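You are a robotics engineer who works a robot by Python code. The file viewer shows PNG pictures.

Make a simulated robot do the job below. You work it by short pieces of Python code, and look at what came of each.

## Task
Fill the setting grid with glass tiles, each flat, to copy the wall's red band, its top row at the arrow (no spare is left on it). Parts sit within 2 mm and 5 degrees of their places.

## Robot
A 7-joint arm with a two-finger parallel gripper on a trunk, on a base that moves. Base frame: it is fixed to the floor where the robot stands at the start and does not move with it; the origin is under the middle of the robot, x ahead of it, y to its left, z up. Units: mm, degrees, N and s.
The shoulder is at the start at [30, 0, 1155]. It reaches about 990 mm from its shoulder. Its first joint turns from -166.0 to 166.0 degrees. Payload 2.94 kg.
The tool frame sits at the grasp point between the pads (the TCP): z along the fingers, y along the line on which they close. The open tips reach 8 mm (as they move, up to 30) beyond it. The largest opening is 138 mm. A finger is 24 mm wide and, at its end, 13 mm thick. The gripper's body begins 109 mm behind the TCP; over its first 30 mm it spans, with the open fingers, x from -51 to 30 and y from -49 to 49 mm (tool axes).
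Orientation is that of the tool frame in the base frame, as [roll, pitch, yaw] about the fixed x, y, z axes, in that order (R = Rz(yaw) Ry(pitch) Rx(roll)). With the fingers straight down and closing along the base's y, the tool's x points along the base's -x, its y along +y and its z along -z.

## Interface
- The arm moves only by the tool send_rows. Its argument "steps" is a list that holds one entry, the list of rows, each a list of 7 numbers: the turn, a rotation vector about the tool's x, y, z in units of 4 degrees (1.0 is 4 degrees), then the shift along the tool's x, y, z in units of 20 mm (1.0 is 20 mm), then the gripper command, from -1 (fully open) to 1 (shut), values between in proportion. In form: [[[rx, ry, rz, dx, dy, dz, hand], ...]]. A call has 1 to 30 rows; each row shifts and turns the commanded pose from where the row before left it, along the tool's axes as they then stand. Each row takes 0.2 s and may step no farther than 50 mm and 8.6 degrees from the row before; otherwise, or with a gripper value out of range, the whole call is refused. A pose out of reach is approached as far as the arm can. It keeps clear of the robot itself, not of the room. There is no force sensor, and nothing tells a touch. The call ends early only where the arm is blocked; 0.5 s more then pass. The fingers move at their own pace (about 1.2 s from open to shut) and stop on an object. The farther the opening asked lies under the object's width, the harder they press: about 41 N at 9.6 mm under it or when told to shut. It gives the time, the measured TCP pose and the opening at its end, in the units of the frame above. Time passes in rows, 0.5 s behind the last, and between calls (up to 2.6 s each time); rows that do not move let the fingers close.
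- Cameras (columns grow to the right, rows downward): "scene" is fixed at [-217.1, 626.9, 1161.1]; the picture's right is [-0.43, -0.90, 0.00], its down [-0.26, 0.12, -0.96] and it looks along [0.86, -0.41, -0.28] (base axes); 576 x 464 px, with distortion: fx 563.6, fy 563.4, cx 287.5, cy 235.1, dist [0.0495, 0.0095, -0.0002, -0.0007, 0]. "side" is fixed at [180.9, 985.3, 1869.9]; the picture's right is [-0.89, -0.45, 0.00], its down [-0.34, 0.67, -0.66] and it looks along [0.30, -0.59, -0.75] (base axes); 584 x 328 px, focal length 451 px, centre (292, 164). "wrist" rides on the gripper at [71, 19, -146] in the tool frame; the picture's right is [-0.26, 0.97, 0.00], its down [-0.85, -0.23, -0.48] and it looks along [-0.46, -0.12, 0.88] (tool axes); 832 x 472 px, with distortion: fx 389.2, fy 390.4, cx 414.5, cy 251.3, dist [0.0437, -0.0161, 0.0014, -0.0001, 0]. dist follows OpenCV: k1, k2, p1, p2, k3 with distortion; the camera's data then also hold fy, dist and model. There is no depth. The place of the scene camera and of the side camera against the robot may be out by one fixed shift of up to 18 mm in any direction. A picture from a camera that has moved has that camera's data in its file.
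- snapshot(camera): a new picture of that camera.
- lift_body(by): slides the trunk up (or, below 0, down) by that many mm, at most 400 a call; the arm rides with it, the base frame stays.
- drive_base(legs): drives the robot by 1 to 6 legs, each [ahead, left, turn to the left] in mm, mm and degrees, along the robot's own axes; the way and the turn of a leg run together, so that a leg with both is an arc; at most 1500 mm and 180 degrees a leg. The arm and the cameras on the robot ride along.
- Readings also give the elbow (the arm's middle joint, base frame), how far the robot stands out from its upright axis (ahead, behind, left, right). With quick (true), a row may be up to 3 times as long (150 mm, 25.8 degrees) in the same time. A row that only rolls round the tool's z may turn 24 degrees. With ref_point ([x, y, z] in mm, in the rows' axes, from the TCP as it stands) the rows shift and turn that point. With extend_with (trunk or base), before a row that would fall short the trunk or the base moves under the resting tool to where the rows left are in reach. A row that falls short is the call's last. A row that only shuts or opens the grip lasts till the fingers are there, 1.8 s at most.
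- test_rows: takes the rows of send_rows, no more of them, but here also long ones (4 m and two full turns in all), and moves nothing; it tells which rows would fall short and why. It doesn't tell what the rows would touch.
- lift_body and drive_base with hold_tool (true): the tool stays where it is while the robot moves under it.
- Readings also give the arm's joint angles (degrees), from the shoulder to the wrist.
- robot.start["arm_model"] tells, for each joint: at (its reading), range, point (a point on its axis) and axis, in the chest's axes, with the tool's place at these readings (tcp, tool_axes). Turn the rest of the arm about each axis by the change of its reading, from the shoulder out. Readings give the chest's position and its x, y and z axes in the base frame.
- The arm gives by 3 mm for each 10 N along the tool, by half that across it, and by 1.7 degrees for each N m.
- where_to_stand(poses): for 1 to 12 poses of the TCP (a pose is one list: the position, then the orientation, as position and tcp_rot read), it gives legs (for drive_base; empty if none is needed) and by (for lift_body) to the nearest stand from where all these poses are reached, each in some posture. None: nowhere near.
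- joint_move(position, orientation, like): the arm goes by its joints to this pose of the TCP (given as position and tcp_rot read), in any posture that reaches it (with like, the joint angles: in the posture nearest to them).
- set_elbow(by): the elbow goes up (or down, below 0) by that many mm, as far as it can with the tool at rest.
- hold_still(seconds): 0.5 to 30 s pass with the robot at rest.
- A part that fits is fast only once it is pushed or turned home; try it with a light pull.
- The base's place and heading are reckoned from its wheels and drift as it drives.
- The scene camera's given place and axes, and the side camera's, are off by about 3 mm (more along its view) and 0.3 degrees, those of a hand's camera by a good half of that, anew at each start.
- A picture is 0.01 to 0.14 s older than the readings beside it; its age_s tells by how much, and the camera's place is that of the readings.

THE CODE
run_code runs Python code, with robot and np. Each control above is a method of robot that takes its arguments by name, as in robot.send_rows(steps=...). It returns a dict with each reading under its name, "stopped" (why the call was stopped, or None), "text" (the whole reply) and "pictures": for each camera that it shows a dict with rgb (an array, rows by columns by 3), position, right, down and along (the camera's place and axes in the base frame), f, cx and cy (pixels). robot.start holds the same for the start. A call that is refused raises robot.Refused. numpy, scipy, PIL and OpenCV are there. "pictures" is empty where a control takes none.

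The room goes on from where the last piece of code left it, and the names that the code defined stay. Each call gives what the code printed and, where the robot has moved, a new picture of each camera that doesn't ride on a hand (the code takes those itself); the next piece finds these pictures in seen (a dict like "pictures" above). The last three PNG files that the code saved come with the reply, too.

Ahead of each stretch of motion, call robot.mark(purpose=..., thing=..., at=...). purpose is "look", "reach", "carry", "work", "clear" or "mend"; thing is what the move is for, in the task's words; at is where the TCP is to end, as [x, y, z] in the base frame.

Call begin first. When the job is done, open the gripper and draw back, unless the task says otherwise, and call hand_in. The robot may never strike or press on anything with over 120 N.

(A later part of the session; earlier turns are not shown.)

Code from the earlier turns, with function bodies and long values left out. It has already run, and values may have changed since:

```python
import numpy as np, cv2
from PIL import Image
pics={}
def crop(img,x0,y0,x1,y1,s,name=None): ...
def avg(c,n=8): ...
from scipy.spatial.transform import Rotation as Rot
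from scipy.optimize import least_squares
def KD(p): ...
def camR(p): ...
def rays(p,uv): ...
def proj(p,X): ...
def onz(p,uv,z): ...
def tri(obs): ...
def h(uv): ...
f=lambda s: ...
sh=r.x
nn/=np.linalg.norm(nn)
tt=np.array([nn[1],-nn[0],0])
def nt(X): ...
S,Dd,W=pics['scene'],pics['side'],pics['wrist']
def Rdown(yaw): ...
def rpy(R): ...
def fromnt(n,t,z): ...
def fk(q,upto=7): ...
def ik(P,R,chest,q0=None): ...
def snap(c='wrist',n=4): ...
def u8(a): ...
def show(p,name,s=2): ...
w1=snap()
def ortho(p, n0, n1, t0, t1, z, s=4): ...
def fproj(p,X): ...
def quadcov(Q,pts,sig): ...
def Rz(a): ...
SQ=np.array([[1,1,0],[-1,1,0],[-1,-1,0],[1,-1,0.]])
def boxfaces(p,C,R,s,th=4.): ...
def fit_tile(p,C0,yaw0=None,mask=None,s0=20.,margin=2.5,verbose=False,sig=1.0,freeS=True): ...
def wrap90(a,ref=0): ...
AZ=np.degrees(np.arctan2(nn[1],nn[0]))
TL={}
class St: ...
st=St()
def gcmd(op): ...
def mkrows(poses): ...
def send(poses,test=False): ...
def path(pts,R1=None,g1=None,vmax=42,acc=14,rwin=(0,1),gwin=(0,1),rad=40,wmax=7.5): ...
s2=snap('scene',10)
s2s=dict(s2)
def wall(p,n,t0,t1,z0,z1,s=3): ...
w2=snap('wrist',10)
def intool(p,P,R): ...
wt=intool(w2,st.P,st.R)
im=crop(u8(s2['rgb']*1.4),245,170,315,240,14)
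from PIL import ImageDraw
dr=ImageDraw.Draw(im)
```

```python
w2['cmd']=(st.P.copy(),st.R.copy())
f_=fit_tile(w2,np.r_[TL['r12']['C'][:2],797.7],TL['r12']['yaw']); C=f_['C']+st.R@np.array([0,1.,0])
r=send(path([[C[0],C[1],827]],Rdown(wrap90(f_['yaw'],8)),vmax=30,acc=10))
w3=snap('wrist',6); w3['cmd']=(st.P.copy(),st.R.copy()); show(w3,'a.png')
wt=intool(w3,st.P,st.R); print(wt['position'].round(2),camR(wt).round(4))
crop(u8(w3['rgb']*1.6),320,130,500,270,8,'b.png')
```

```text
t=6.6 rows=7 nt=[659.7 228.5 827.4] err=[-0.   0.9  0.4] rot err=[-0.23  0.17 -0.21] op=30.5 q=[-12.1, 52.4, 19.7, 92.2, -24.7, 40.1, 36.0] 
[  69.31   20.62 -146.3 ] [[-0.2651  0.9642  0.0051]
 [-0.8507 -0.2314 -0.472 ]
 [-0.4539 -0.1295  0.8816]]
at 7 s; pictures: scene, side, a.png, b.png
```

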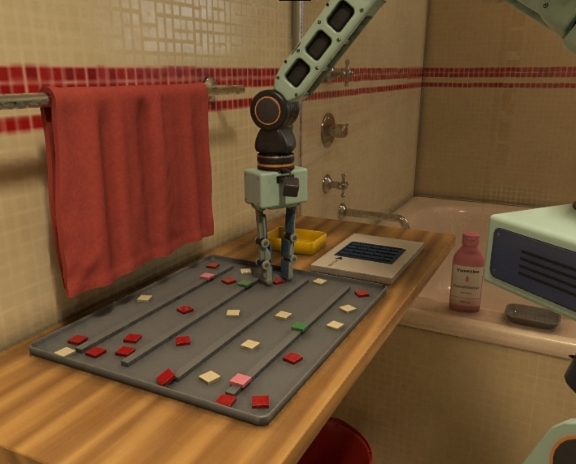

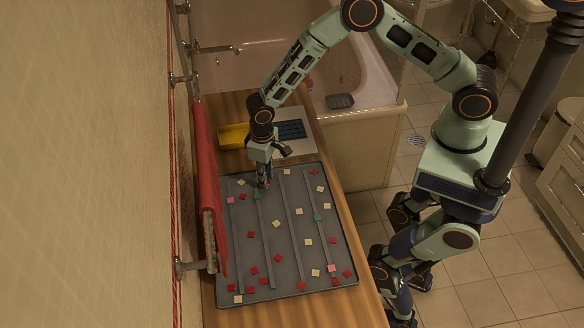

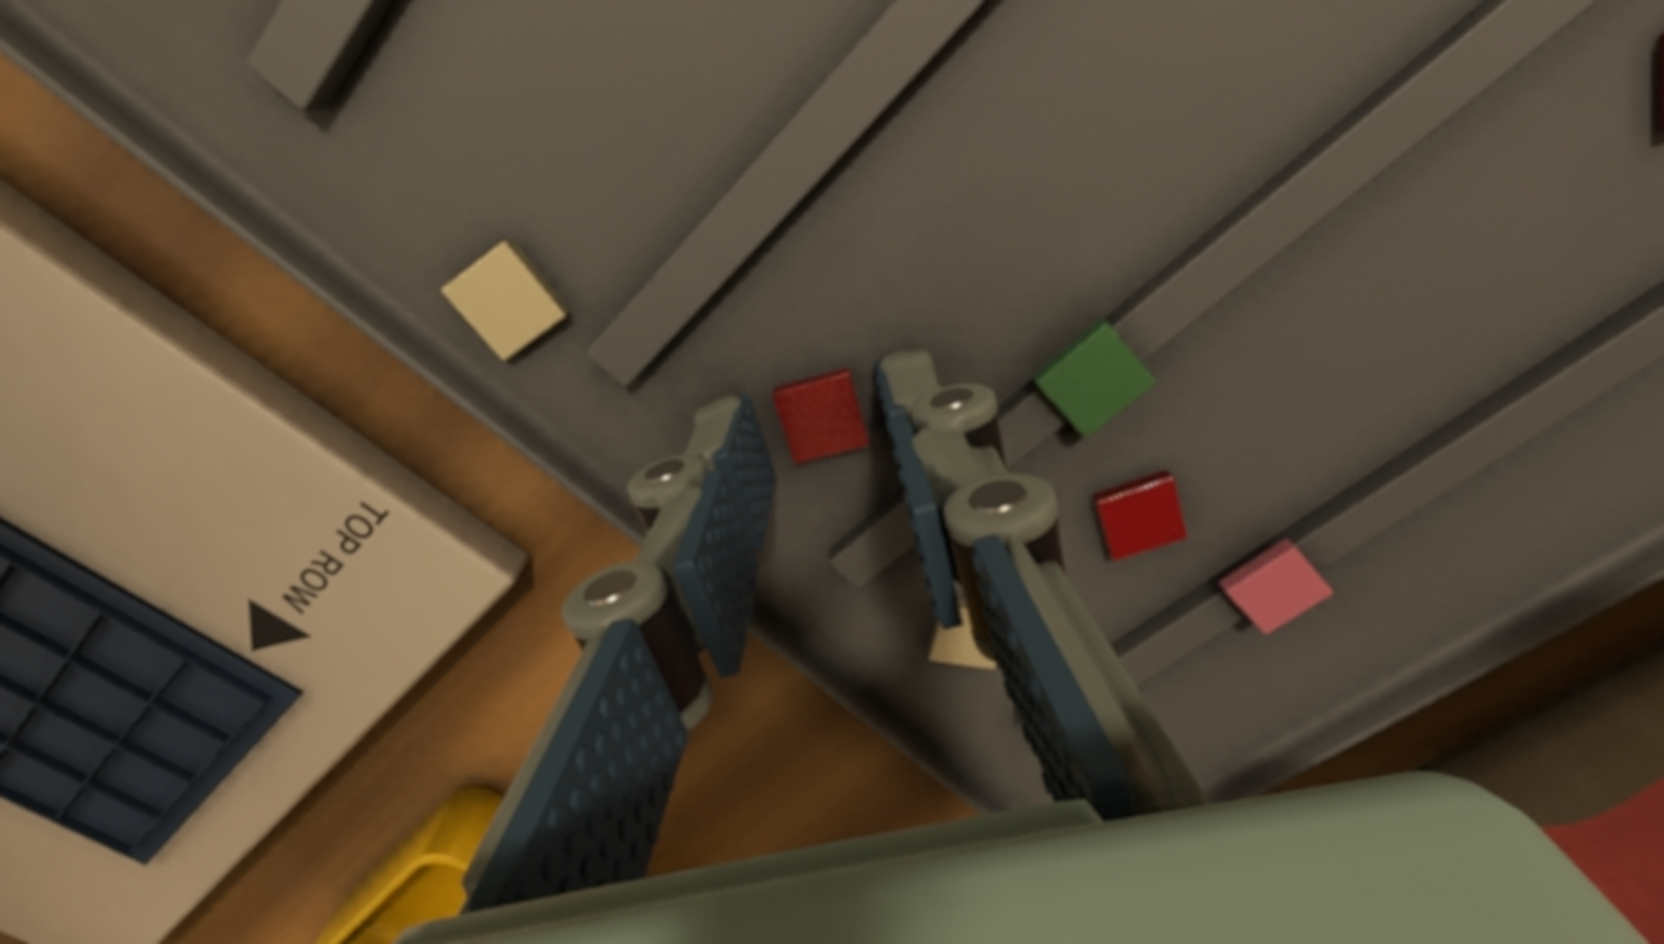

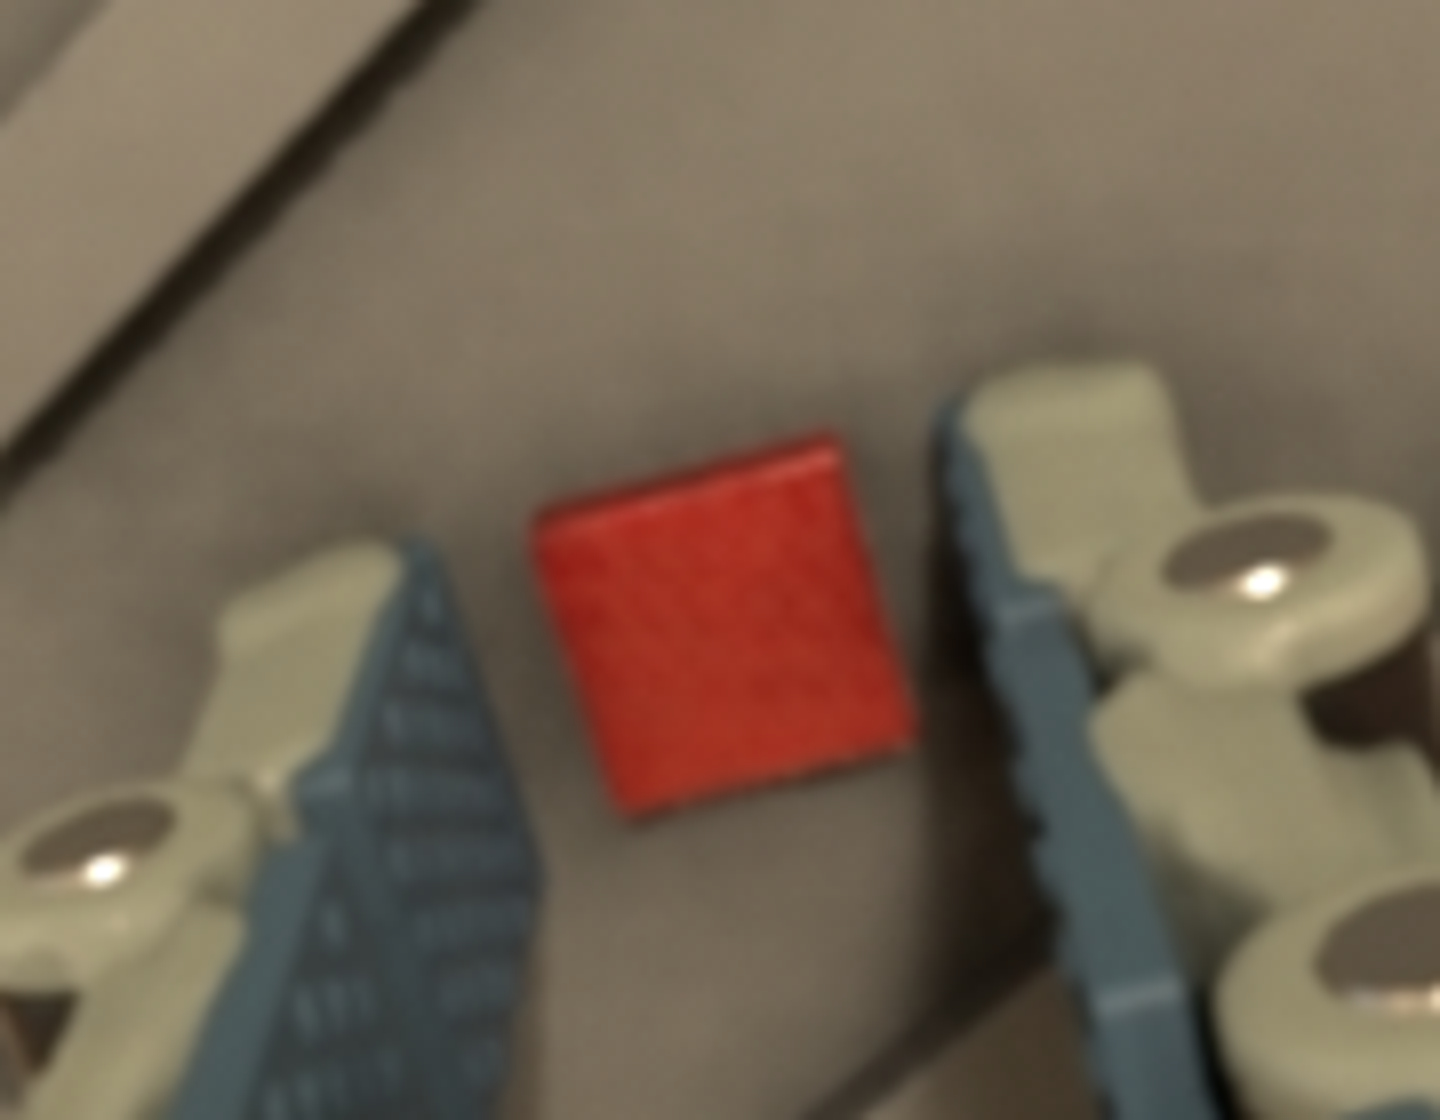

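```python
def gripmask(op=30.):
    M=np.ones((472,832),np.uint8)
    body=np.array([(385,944),(395,925),(1085,792),(1105,808),(1440,764),(1505,785),(1664,925),(1664,944)])/2
    L=np.array([(695,398),(745,391),(780,470),(772,540),(744,678),(716,704),(690,742),(650,880),(455,915),(460,880),(560,630),(560,588),(626,553),(624,478),(688,443)])/2
    Rr=np.array([(873,358),(932,345),(943,380),(1001,388),(1008,468),(1061,488),(1068,570),(1214,805),(1090,825),(1036,782),(986,662),(941,630),(886,440)])/2
    d=(30.5-op)/2*np.array([2.08,-0.54])
    cv2.fillPoly(M,[np.round(body).astype(np.int32)],0)
    for Q,sg in((L,1),(Rr,-1)):
        sc_=1+np.clip((Q[:,1]-200)/150,0,1)[:,None]*0.5
        for w in(0,1):
            cv2.fillPoly(M,[np.round(Q+sg*d*(sc_ if w else 1)).astype(np.int32)],0)
    return cv2.erode(M,np.ones((3,3),np.uint8))
def visible(p,C,yaw,mask,m=11.5):
    c=C+(SQ*m)@Rz(yaw).T
    if ((c-p['position'])@p['along']).min()<50: return False
    n=(c-p['position'])@camR(p).T
    if np.abs(n[:,:2]/n[:,2:]).max()>1.3: return False
    uv=fproj(p,c)
    if uv.min()<2 or uv[:,0].max()>829 or uv[:,1].max()>469: return False
    M=np.zeros(mask.shape,np.uint8); cv2.fillConvexPoly(M,np.round(uv).astype(np.int32),1)
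    return (M&(1-mask)).sum()==0
ZT=797.7; ZD=803.7
MAP={k:dict(C=np.r_[v['C'][:2],ZD if k[0] in 'pg' else ZT],yaw=v['yaw']) for k,v in TL.items()}
MAP['p2']['yaw']=AZ; MAP['p2']['C'][:2]+=[4.8,.7]
for k in('c9','r14'): MAP[k]['C'][:2]+=[5.5,0]
gone=set(); NOLM={'r3','r14','c9'}
def observe(p,op=30.5,mask=None):
    mask=gripmask(op) if mask is None else mask; obs={}
    for k,v in MAP.items():
        if k in gone or k in NOLM or v['yaw'] is None or not visible(p,v['C'],v['yaw'],mask): continue
        f_=fit_tile(p,v['C'],v['yaw'],mask=mask,margin=2.)
        if abs(f_['s']-19.8)>1.2 or f_['rms']>9: print('  skip',k,round(f_['s'],1),round(f_['rms'],1)); continue
        obs[k]=dict(uv=fproj(p,f_['C'])[0],uv2=fproj(p,f_['C']+10*Rz(f_['yaw'])[:,0])[0],s=f_['s'],rms=f_['rms'],yaw=f_['yaw'],C=f_['C'])
    p['obs']=obs; return obs
def moved(p,dp,dr,br=np.zeros(3)):
    q=dict(p); Rc=Rot.from_rotvec(np.radians(br)).as_matrix()@camR(p)@Rot.from_rotvec(np.radians(dr)).as_matrix().T
    q['position']=p['position']+dp; q['right'],q['down'],q['along']=Rc; return q
def BA(views,verbose=True):
    names=sorted({k for v in views for k in v['obs']}); ix={k:i for i,k in enumerate(names)}; nv=len(views)
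    def unpack(x):
        L=x[11+6*nv:].reshape(-1,2); Lz=np.array([x[1] if k[0] in'pg' else x[0] for k in names])
        Lz=Lz+((L[:,0]-550)*x[8]+(L[:,1]-350)*x[9])/1000
        cams=[]
        for i,v in enumerate(views):
            y=x[11+6*i:17+6*i]; q=moved(v,y[:3]+camR(v).T@x[5:8],y[3:],x[2:5]); q['f']=v['f']*(1+x[10]/1000); q['fy']=v['fy']*(1+x[10]/1000); cams.append(q)
        return np.c_[L,Lz],cams
    def f(x):
        L,cams=unpack(x); out=[x[2:5]/0.15,x[5:8]/1.5,x[8:10]/1.0,[x[10]/0.5]]
        for i,v in enumerate(views):
            y=x[11+6*i:17+6*i]; out+=[y[:3]/0.6,y[3:]/0.08]
            ks=list(v['obs'])
            if ks: out.append(((fproj(cams[i],L[[ix[k] for k in ks]])-np.array([v['obs'][k]['uv'] for k in ks]))/0.25).ravel())
        return np.concatenate(out)
    x0=np.r_[ZT,ZD,np.zeros(9+6*nv),np.concatenate([MAP[k]['C'][:2] for k in names])]
    r=least_squares(f,x0,loss='soft_l1',f_scale=2); L,cams=unpack(r.x)
    if verbose:
        cov=np.linalg.inv(r.jac.T@r.jac); print('z',r.x[:2].round(2),np.sqrt(np.diag(cov))[:2].round(2),'bias',r.x[2:11].round(2),'cost',round(2*r.cost,1),len(r.fun)-len(x0))
    for v,c in zip(views,cams): v['est']={k:c[k] for k in('position','right','down','along','f','fy')}
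    return dict(zip(names,L)),r.x
def est(p): q=dict(p); q.update(p['est']); return q
m1=np.ones((472,832),np.uint8); m1[385:]=0; m1[240:,:280]=0
cv2.fillPoly(m1,[np.array([(195,472),(200,460),(545,395),(720,380),(832,460),(832,472)])],0); m1[385:405,280:480]=1
observe(w1,mask=m1); observe(w2); observe(w3)
for v in(w2,w3): print({k:(round(o['s'],1),round(o['rms'],1),round(wrap90(o['yaw']-AZ),1)) for k,o in v['obs'].items()})
L,x=BA([w1,w2,w3])
for v in (w1,w2,w3): print((v['est']['position']-v['position']).round(2),{k:(fproj(est(v),L[k])[0]-o['uv']).round(1).tolist() for k,o in v['obs'].items() if k in w2['obs'] or k in w3['obs']})
```

```text
skip g2 24.2 10.1
  skip r13 17.8 9.4
{'r12': (np.float64(19.4), np.float64(4.0), np.float64(-30.3)), 'r13': (np.float64(19.6), np.float64(5.2), np.float64(-23.9)), 'c8': (np.float64(19.3), np.float64(4.8), np.float64(-12.7)), 'p2': (np.float64(19.5), np.float64(5.1), np.float64(-1.3)), 'c10': (np.float64(19.7), np.float64(7.3), np.float64(17.0))}
{'r12': (np.float64(19.2), np.float64(5.7), np.float64(-29.8)), 'c8': (np.float64(19.2), np.float64(6.1), np.float64(-12.4)), 'p2': (np.float64(19.5), np.float64(4.7), np.float64(-1.2)), 'g2': (np.float64(19.3), np.float64(7.8), np.float64(-0.6))}
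z [797.17 803.93] [2.03 1.89] bias [-0.12  0.02 -0.01 -0.12 -0.   -0.01 -0.02  0.    0.01] cost 4.3 8
[-0.16 -0.09 -0.12] {'c8': [-0.0, 0.0], 'g2': [0.0, -0.1]}
[-0.38 -0.28 -0.22] {'r12': [-0.1, 0.1], 'r13': [-0.0, -0.0], 'c8': [0.0, -0.0], 'p2': [0.0, -0.1], 'c10': [-0.0, -0.0]}
[0.51 0.02 0.36] {'r12': [0.1, -0.1], 'c8': [-0.0, 0.0], 'p2': [-0.0, 0.1], 'g2': [-0.0, 0.0]}
at 7 s; pictures: none, as the robot has not moved
```

```python
P=st.P.copy(); dy=st.R@np.array([0.,0.3,0])
r=send([(P+dy+[0,0,-3.5],st.R,st.g),(P+dy+[0,0,-6],st.R,st.g),(P+dy+[0,0,-7],st.R,st.g)])
w4=snap('wrist',6); w4['cmd']=(st.P.copy(),st.R.copy()); observe(w4)
L,x=BA([w1,w2,w3,w4])
for v in (w2,w3,w4): print(v['position'],v['est']['position'].round(2),(v['est']['position']-v['cmd'][0]).round(2))
crop(u8(w4['rgb']*1.6),320,130,500,270,8,'b.png')
```

```text
t=7.6 rows=3 nt=[659.8 228.7 822.8] err=[0.2 0.5 2.8] rot err=[-0.01  0.1  -0.21] op=29.8 q=[-11.4, 53.0, 20.5, 92.3, -26.1, 39.7, 37.0] 
z [797.43 804.29] [1.89 1.81] bias [-0.11  0.   -0.01 -0.1  -0.01 -0.02 -0.01  0.01  0.01] cost 5.8 16
[ 590.8  238.6 1077.1] [ 590.4   238.49 1076.92] [-69.98  10.56 146.92]
[587.5 240.2 973.3] [587.99 240.5  973.83] [-71.04  10.93 146.83]
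[587.6 240.7 969.8] [587.54 240.18 969.64] [-71.45  10.31 149.64]
at 8 s; pictures: scene, side, b.png
```

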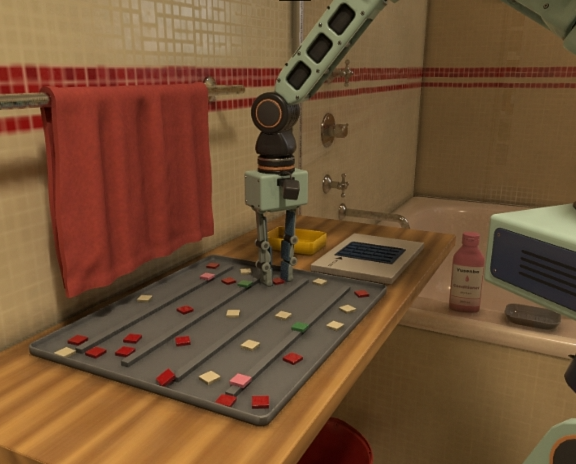

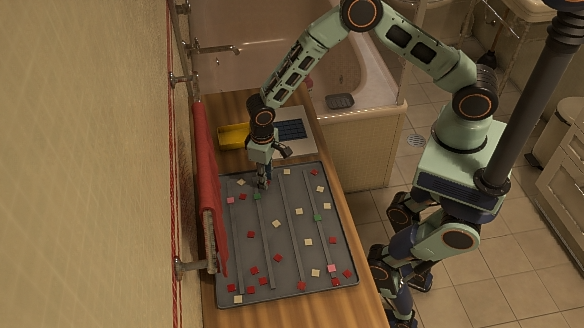

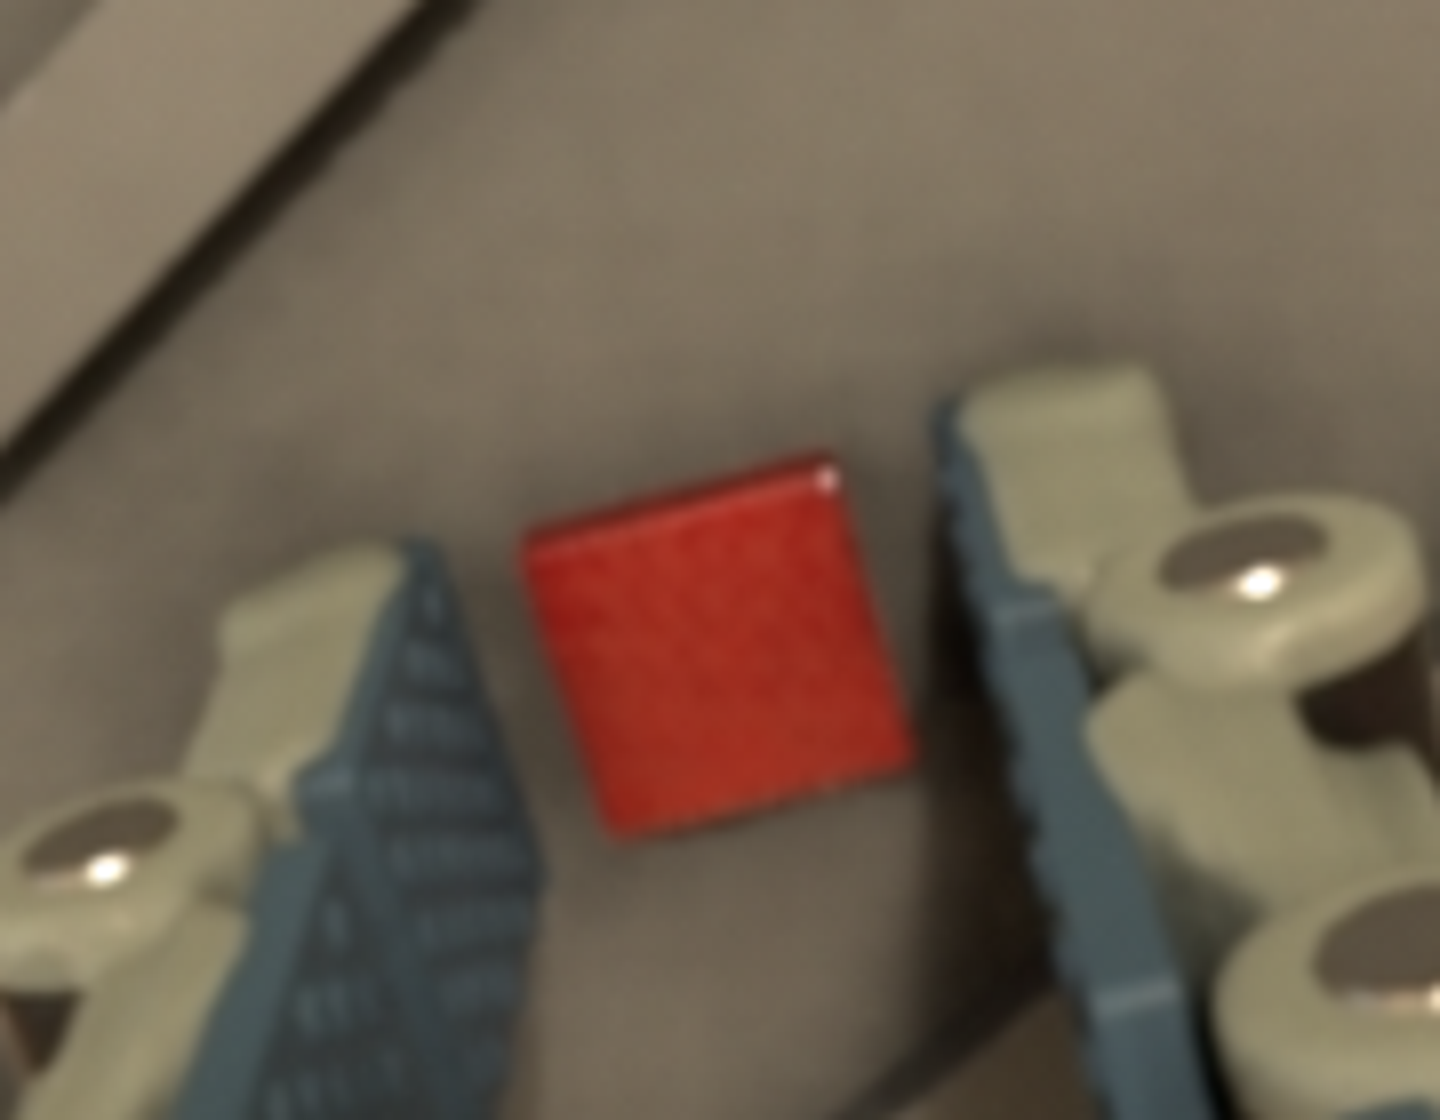

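```python
P=st.P.copy(); P[2]=824.6
r=send([(P,st.R,st.g),(P,st.R,st.g),(P,st.R,gcmd(15))])
w5=snap('wrist',6); w5['cmd']=(st.P.copy(),st.R.copy()); gone.add('r12'); observe(w5,20)
L,x=BA([w1,w2,w3,w4,w5])
for v in (w2,w3,w4,w5): print(v['position'],v['est']['position'].round(2),(v['est']['position']-v['cmd'][0]).round(2))
crop(u8(w5['rgb']*1.6),320,130,500,270,8,'b.png')
```

```text
t=8.5 rows=3 nt=[659.9 230.5 825.5] err=[ 1.4 -0.8  0.9] rot err=[-0.01  0.1  -0.21] op=19.5 q=[-11.3, 52.8, 20.6, 92.4, -26.1, 39.8, 37.0] 
  skip r13 17.9 9.3
z [797.9 804.7] [1.86 1.78] bias [-0.1   0.03 -0.01 -0.08  0.   -0.   -0.01  0.01  0.  ] cost 9.0 22
[ 590.8  238.6 1077.1] [ 590.31  238.4  1077.02] [-70.07  10.47 147.02]
[587.5 240.2 973.3] [587.88 240.36 974.08] [-71.15  10.8  147.08]
[587.6 240.7 969.8] [587.42 240.04 969.89] [-71.56  10.17 149.89]
[587.1 239.5 971.8] [587.43 239.85 971.15] [-71.55   9.98 146.55]
at 9 s; pictures: scene, side, b.png
```

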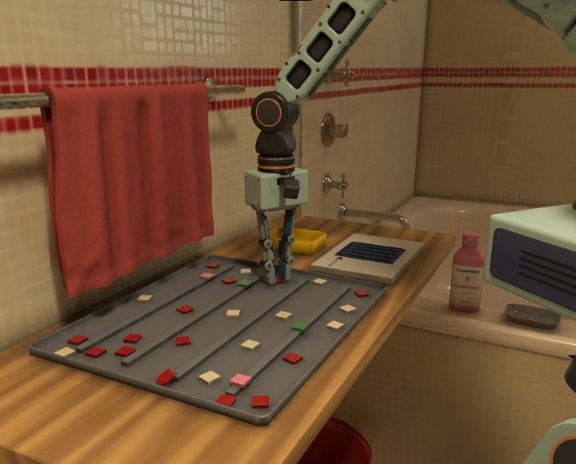

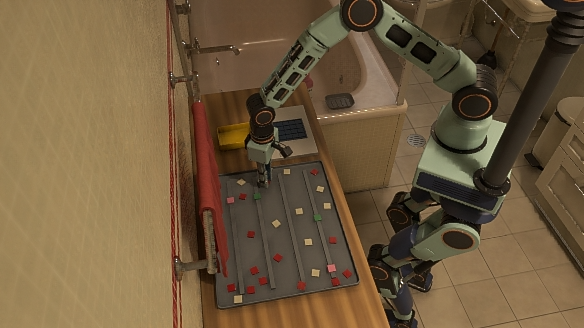

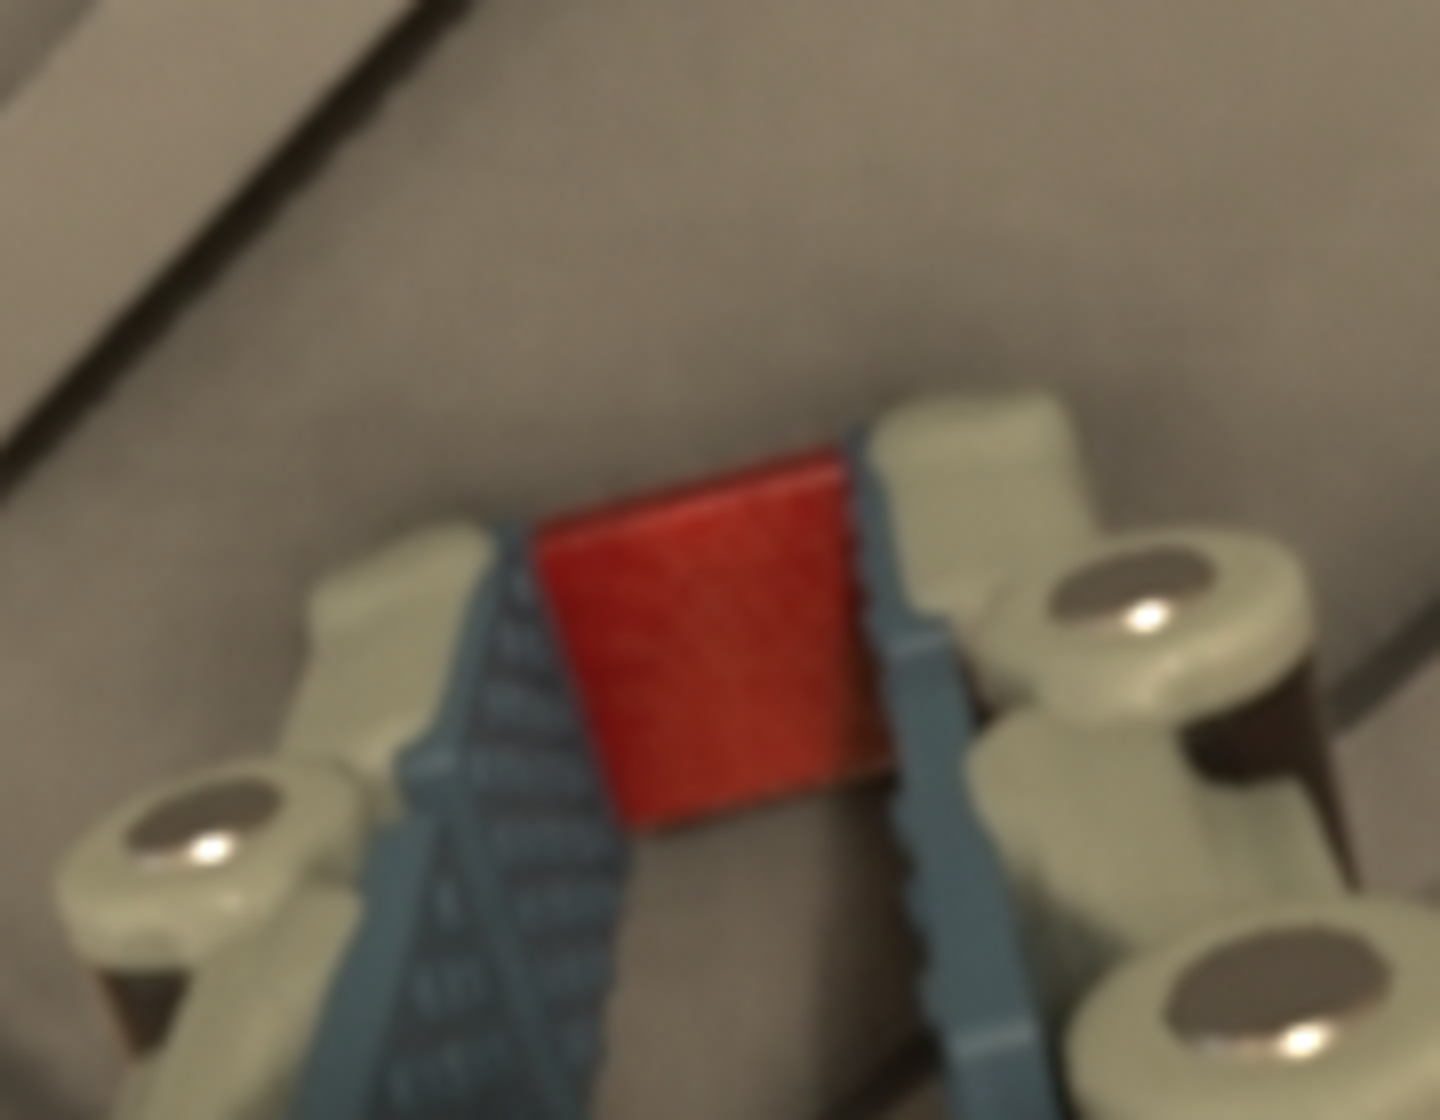

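```python
print('dish',[nt(x+sh+[4.8,.7,0]) for x in onz(Dd,[h((433,256)),h((505,245)),h((511,275)),h((440,287))],812)])
G=dict(C=fromnt(549.0,437.3,804.),yaw=AZ-0.8)
PITCH=22.
def cell(i,j,G=G):  # i row (0=top), j column (0=at the arrow); grid x = towards the top row, y = towards the arrow
    return G['C']+Rz(G['yaw'])@np.array([(2-i)*PITCH,(1.5-j)*PITCH,0])
c=cell(0,0); print(nt(c))
robot.mark(purpose='carry',thing='red tile to the top row of the setting grid',at=[float(c[0]),float(c[1]),833.])
P=st.P
r=send(path([[P[0],P[1],862],[c[0],c[1],866],[c[0],c[1],843]],Rdown(G['yaw']),rwin=(.15,.85),rad=25,vmax=38,acc=11))
w6=snap('wrist',8); w6['cmd']=(st.P.copy(),st.R.copy()); show(w6,'a.png')
crop(u8(w6['rgb']*2.6),230,0,520,290,5,'b.png')
```

```text
dish [array([786.6, 484.8, 813.3]), array([663.5, 486.9, 813.3]), array([664.3, 413.1, 813.3]), array([782.3, 409.3, 813.3])]
[593.5 404.9 804. ]
t=10.9 rows=10 nt=[594.  404.8 844.4] err=[0.4 0.4 1.4] rot err=[-0.04 -0.28  0.32] op=19.5 q=[13.8, 52.9, 28.5, 91.7, -33.5, 43.9, -8.0]
at 11 s; pictures: scene, side, a.png, b.png
```

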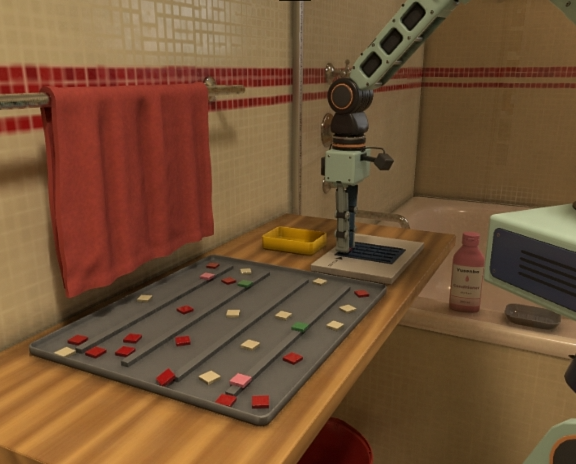

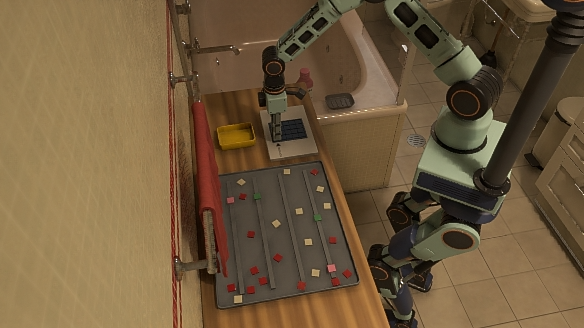

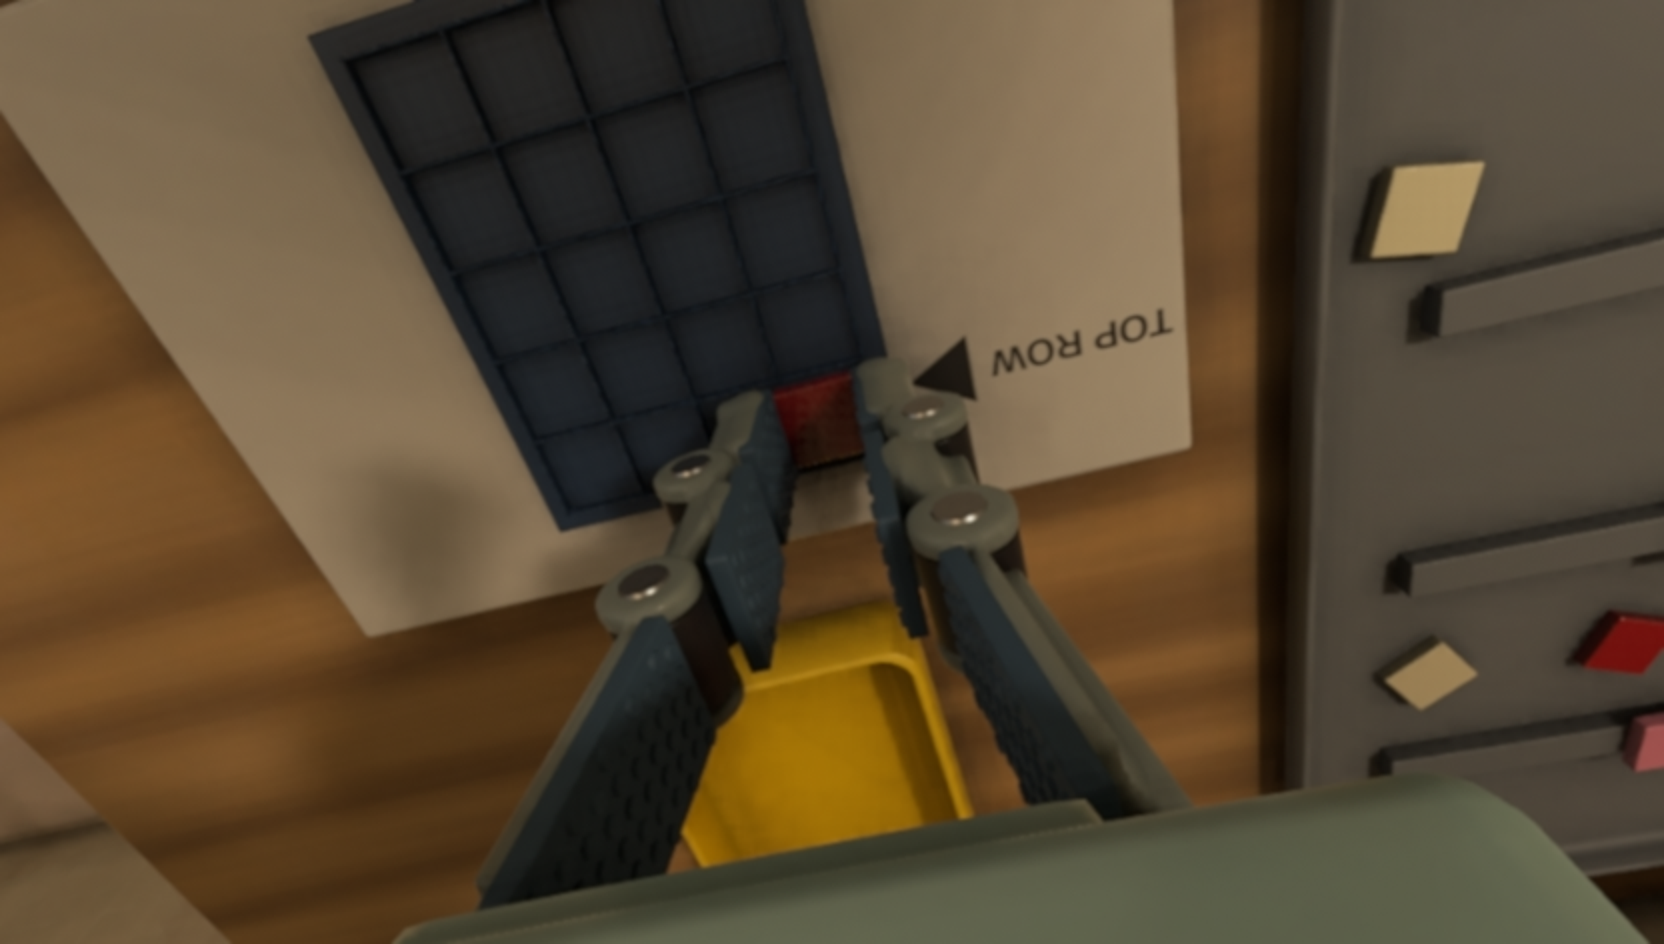

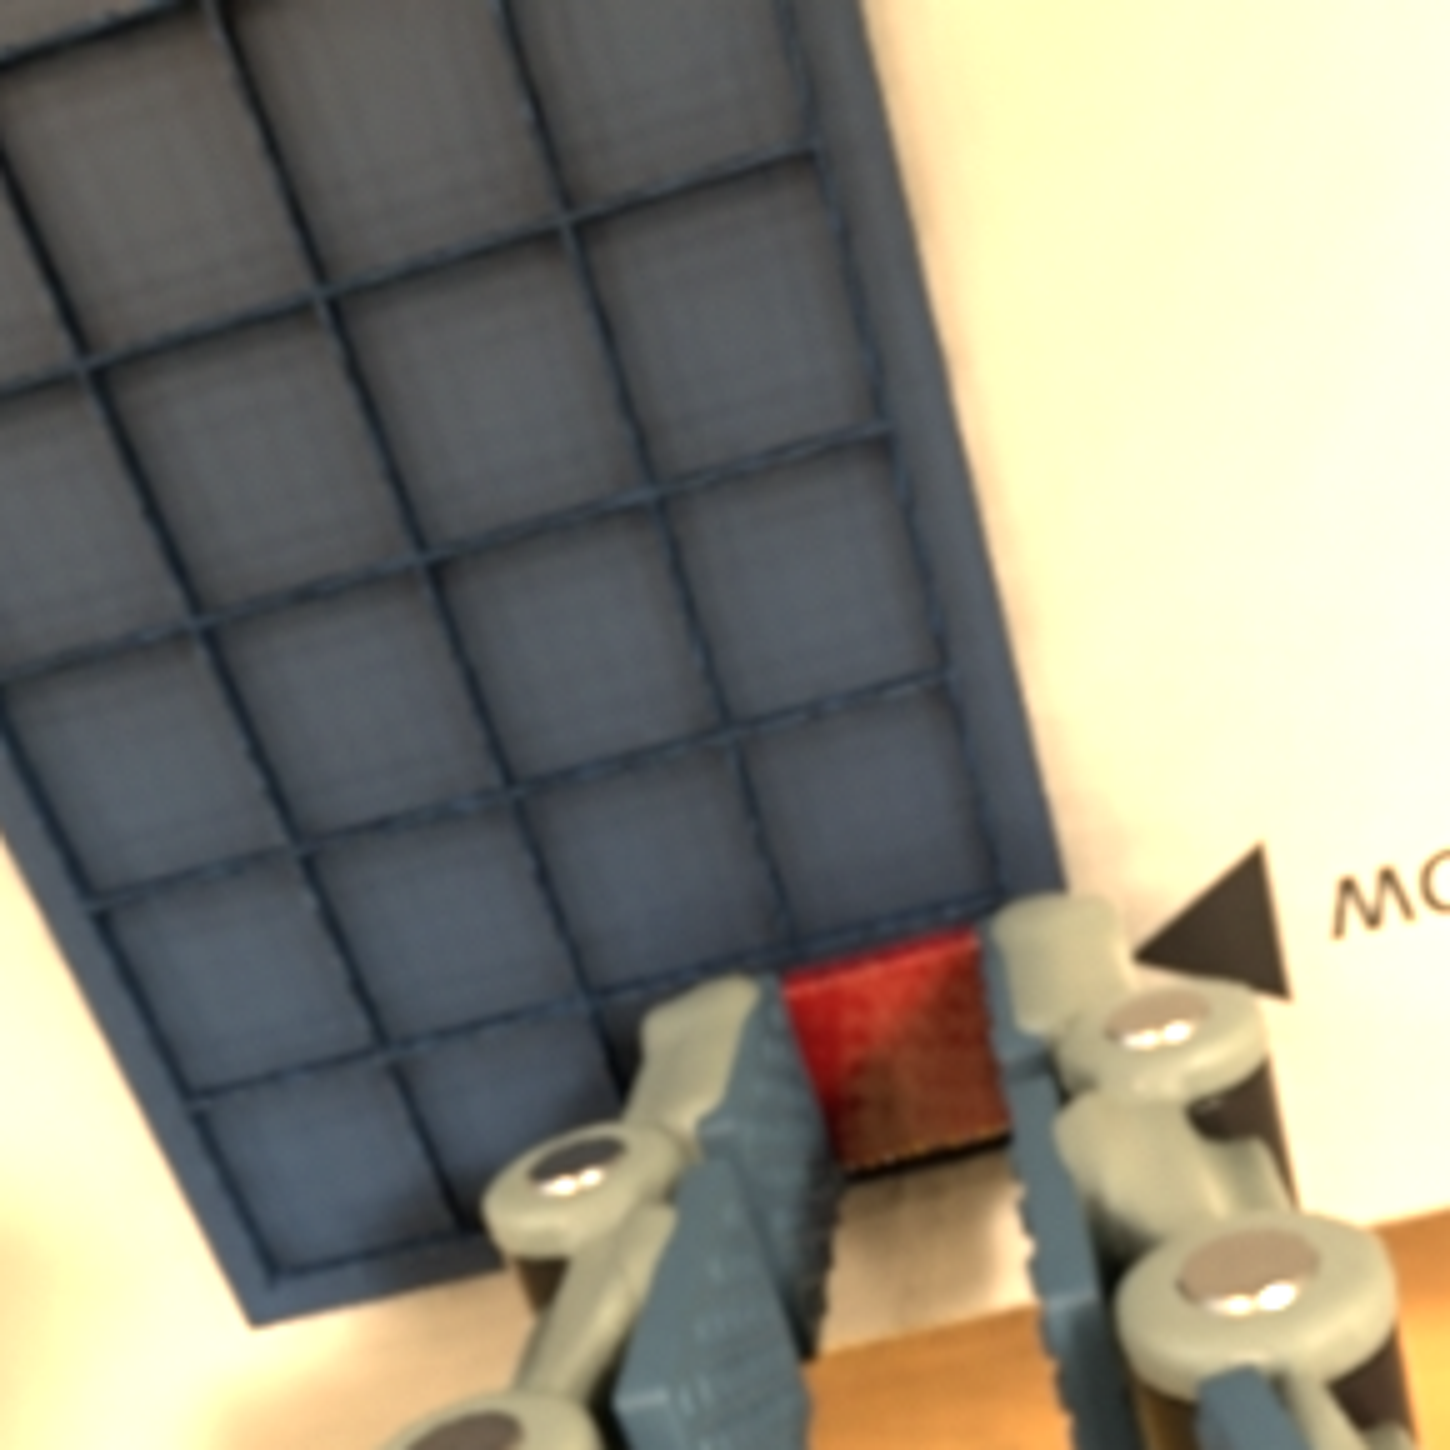

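```python
from scipy.ndimage import map_coordinates, gaussian_filter1d
def lum(p):
    if 'Y' not in p: p['Y']=(p['rgb']@np.array([.299,.587,.114])).astype(np.float64)
    return p['Y']
def edge_meas(p,Y,A,B,out,mask,sign,rng=4.,step=4.,minc=8.,trim=3.):
    """points along 3D segment A-B; 'out' 3D outward direction; sign=+1 if outside is brighter. returns (frac, uv, normal)"""
    Ln=np.linalg.norm(B-A); fr=np.linspace(trim/Ln,1-trim/Ln,max(2,int(Ln/step))); res=[]
    X=A+fr[:,None]*(B-A); cz=(X-p['position'])@camR(p).T
    ok=(cz[:,2]>50)&(np.abs(cz[:,:2]/cz[:,2:]).max(1)<1.25)
    uv=fproj(p,X); tg=fproj(p,X+(B-A)/Ln)-uv; tg/=np.linalg.norm(tg,axis=1)[:,None]; nr=np.c_[-tg[:,1],tg[:,0]]
    nr*=np.sign(((fproj(p,X+out)-uv)*nr).sum(1))[:,None]
    s=np.arange(-rng-2,rng+2.01,.25); ts=np.arange(-3,3.1,1.)
    for i in np.nonzero(ok)[0]:
        pts=uv[i]+s[:,None,None]*nr[i]+ts[None,:,None]*tg[i]
        if pts.min()<1 or pts[...,0].max()>830 or pts[...,1].max()>470: continue
        if mask[np.round(pts[...,1]).astype(int),np.round(pts[...,0]).astype(int)].min()==0: continue
        pr=map_coordinates(Y,[pts[...,1],pts[...,0]],order=1).mean(1); g=sign*gaussian_filter1d(pr,2,order=1,mode='nearest')*4
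        k=8+np.argmax(g[8:-8])
        if g[k]<minc or k in(8,len(s)-9): continue
        w=np.clip(g[k-7:k+8]-0.4*g[k],0,None); off=(w*s[k-7:k+8]).sum()/w.sum()
        res.append((fr[i],uv[i]+off*nr[i],nr[i]))
    return res
GD=dict(H=120.,W=98.,hb=2.6,bx0=-79.,bx1=80.,by0=-119.,by1=120.)
def segs(D,camg):
    """model segments in grid frame; camg camera position in grid frame. (name,A,B,out,sign)"""
    h_,w_=D['H']/2,D['W']/2; hb=D['hb']; S=[]
    z=lambda near: -hb if near else 0.
    zz=z(camg[0]>h_); S.append(('g+x',np.array([h_,-w_,zz]),np.array([h_,w_,zz]),np.array([1,0,0.]),1))
    zz=z(camg[0]<-h_); S.append(('g-x',np.array([-h_,-w_,zz]),np.array([-h_,w_,zz]),np.array([-1,0,0.]),1))
    zz=z(camg[1]>w_); S.append(('g+y',np.array([-h_,w_,zz]),np.array([h_,w_,zz]),np.array([0,1,0.]),1))
    zz=z(camg[1]<-w_); S.append(('g-y',np.array([-h_,-w_,zz]),np.array([h_,-w_,zz]),np.array([0,-1,0.]),1))
    x0,x1,y0,y1=D['bx0'],D['bx1'],D['by0'],D['by1']
    S.append(('b+x',np.array([x1,y0,-hb]),np.array([x1,y1,-hb]),np.array([1,0,0.]),-1))
    S.append(('b-x',np.array([x0,y0,-hb]),np.array([x0,y1,-hb]),np.array([-1,0,0.]),-1))
    S.append(('b+y',np.array([x0,y1,-hb]),np.array([x1,y1,-hb]),np.array([0,1,0.]),-1))
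    S.append(('b-y',np.array([x0,y0,-hb]),np.array([x1,y0,-hb]),np.array([0,-1,0.]),-1))
    return S
def ingrid(p,G): return intool(p,G['C'],Rz(G['yaw']))
def measure_all(pg,Y,D,mask,rng):
    M=[]
    for k,(nm,A,B,o,sg) in enumerate(segs(D,pg['position'])):
        m=edge_meas(pg,Y,A,B,o,mask,sg,rng,minc=8 if nm[0]=='g' else 3)
        if len(m)>=3: M.append((k,np.array([a[0] for a in m]),np.array([a[1] for a in m]),np.array([a[2] for a in m])))
    return M
def edge_res(pg,D,M,c0):
    S=segs(D,c0); out=[]
    for k,fr,uv,nr in M:
        _,A,B,_,_=S[k]; out.append(((fproj(pg,A+fr[:,None]*(B-A))-uv)*nr).sum(1))
    return out
def gridBA(views,G,D,rngs=(7,3,3),free=('H','hb','bx0','bx1','by0','by1'),base=None):
    x=np.r_[G['C'],G['yaw'],[D[k] for k in free],np.zeros(6*len(views))]; nf=len(free)
    def unpack(x):
        G2=dict(C=x[:3],yaw=x[3]); D2=dict(D); D2.update(zip(free,x[4:4+nf]))
        return G2,D2,[ingrid(moved(v,x[4+nf+6*i:7+nf+6*i],x[7+nf+6*i:10+nf+6*i],BR),G2) for i,v in enumerate(views)]
    for rng in rngs:
        G2,D2,cams=unpack(x); Ms=[measure_all(c,lum(v),D2,v['mask'],rng) for c,v in zip(cams,views)]; c0=[c['position'] for c in cams]
        def f(x):
            G2,D2,cams=unpack(x); y=x[4+nf:].reshape(-1,6); out=[(y[:,:3]/.6).ravel(),(y[:,3:]/.1).ravel()]
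            for c,M,cc in zip(cams,Ms,c0): out+=[e/0.5 for e in edge_res(c,D2,M,cc)]
            return np.concatenate(out)
        r=least_squares(f,x,loss='soft_l1',f_scale=1.); x=r.x
    G2,D2,cams=unpack(x)
    for v,c,M,cc,y in zip(views,cams,Ms,c0,x[4+nf:].reshape(-1,6)):
        v['pg']={k:c[k] for k in('position','right','down','along')}
        print(c['position'].round(2),y.round(2),{segs(D2,cc)[m[0]][0]:(len(e),round(e.mean(),2),round(e.std(),2)) for m,e in zip(M,edge_res(c,D2,M,cc))})
    return G2,D2
np.set_printoptions(legacy='1.25',suppress=True,linewidth=200)
BR=np.zeros(3)
w2['mask']=w3['mask']=w4['mask']=gripmask(30); w6['mask']=gripmask(19.5)
G1,D1=gridBA([w2,w3,w6],G,GD); print(nt(G1['C']),G1['yaw']-AZ,{k:round(v,2) for k,v in D1.items()})
def gortho(v,x0,x1,y0,y1,z=0,s=10,pg=None):
    pg={**v,**(pg or v['pg'])}; xs=np.arange(x1,x0,-1/s); ys=np.arange(y1,y0,-1/s); Yy,Xx=np.meshgrid(ys,xs)
    uv=fproj(pg,np.c_[Xx.ravel(),Yy.ravel(),np.full(Xx.size,z)]).reshape(len(xs),len(ys),2).astype(np.float32)
    return cv2.remap(v['rgb'].astype(np.float32),uv[...,0],uv[...,1],cv2.INTER_CUBIC),xs,ys
import matplotlib; matplotlib.use('Agg'); import matplotlib.pyplot as plt
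fig,ax=plt.subplots(4,1,figsize=(16,12))
for a,v in((0,w6),(2,w2)):
    o,xs,ys=gortho(v,-65,65,-55,55); Yo=o@np.array([.299,.587,.114])
    sel=(np.abs(((xs+11)%22)-11)<7)&(xs<30)&(xs>-32); ax[a].plot(ys,Yo[sel].mean(0)); ax[a].set_ylim(10,55)
    for j in range(-2,3): ax[a].axvline(22*j,c='r',lw=.5)
    sel=(np.abs(ys+33)<7); ax[a+1].plot(xs,Yo[:,sel].mean(1)); ax[a+1].set_ylim(10,55)
    for j in range(6): ax[a+1].axvline(22*j-55,c='r',lw=.5)
plt.tight_layout(); plt.savefig('a.png',dpi=90)
```

```text
[ 57.03 255.37 271.38] [-0.15  0.29  0.    0.13  0.01  0.08] {'g+x': (24, 0.2, 0.06), 'g-x': (24, 0.04, 0.03), 'g+y': (29, 0.17, 0.05), 'g-y': (29, 0.08, 0.07), 'b+x': (59, -0.04, 0.15), 'b-x': (36, -0.0, 0.09), 'b+y': (39, -0.08, 0.17), 'b-y': (31, -0.02, 0.04)}
[ 56.16 257.6  167.28] [ 1.1  -0.07 -0.3   0.25 -0.31 -0.01] {'g+x': (24, -0.01, 0.1), 'g+y': (18, 0.12, 0.22), 'g-y': (10, 0.05, 0.17), 'b+x': (49, 0.01, 0.09), 'b+y': (29, -0.06, 0.26)}
[-27.35  50.08 185.07] [-0.49 -0.2   0.29  0.48  0.08 -0.01] {'g+x': (8, -0.62, 0.15), 'g-x': (3, -0.21, 0.04), 'g+y': (17, -0.21, 0.06), 'g-y': (29, -0.04, 0.11), 'b+x': (29, 0.07, 0.22), 'b+y': (25, 0.1, 0.19), 'b-y': (34, 0.01, 0.05)}
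[551.  434.1 805.7] -0.742164272051653 {'H': 119.24, 'W': 98.0, 'hb': 1.15, 'bx0': -78.93, 'bx1': 79.38, 'by0': -118.39, 'by1': 120.01}
Traceback (most recent call last):
  File "code19", line 76, in <module>
    import matplotlib; matplotlib.use('Agg'); import matplotlib.pyplot as plt
    ^^^^^^^^^^^^^^^^^
ModuleNotFoundError: No module named 'matplotlib'
at 11 s; pictures: none, as the robot has not moved
```

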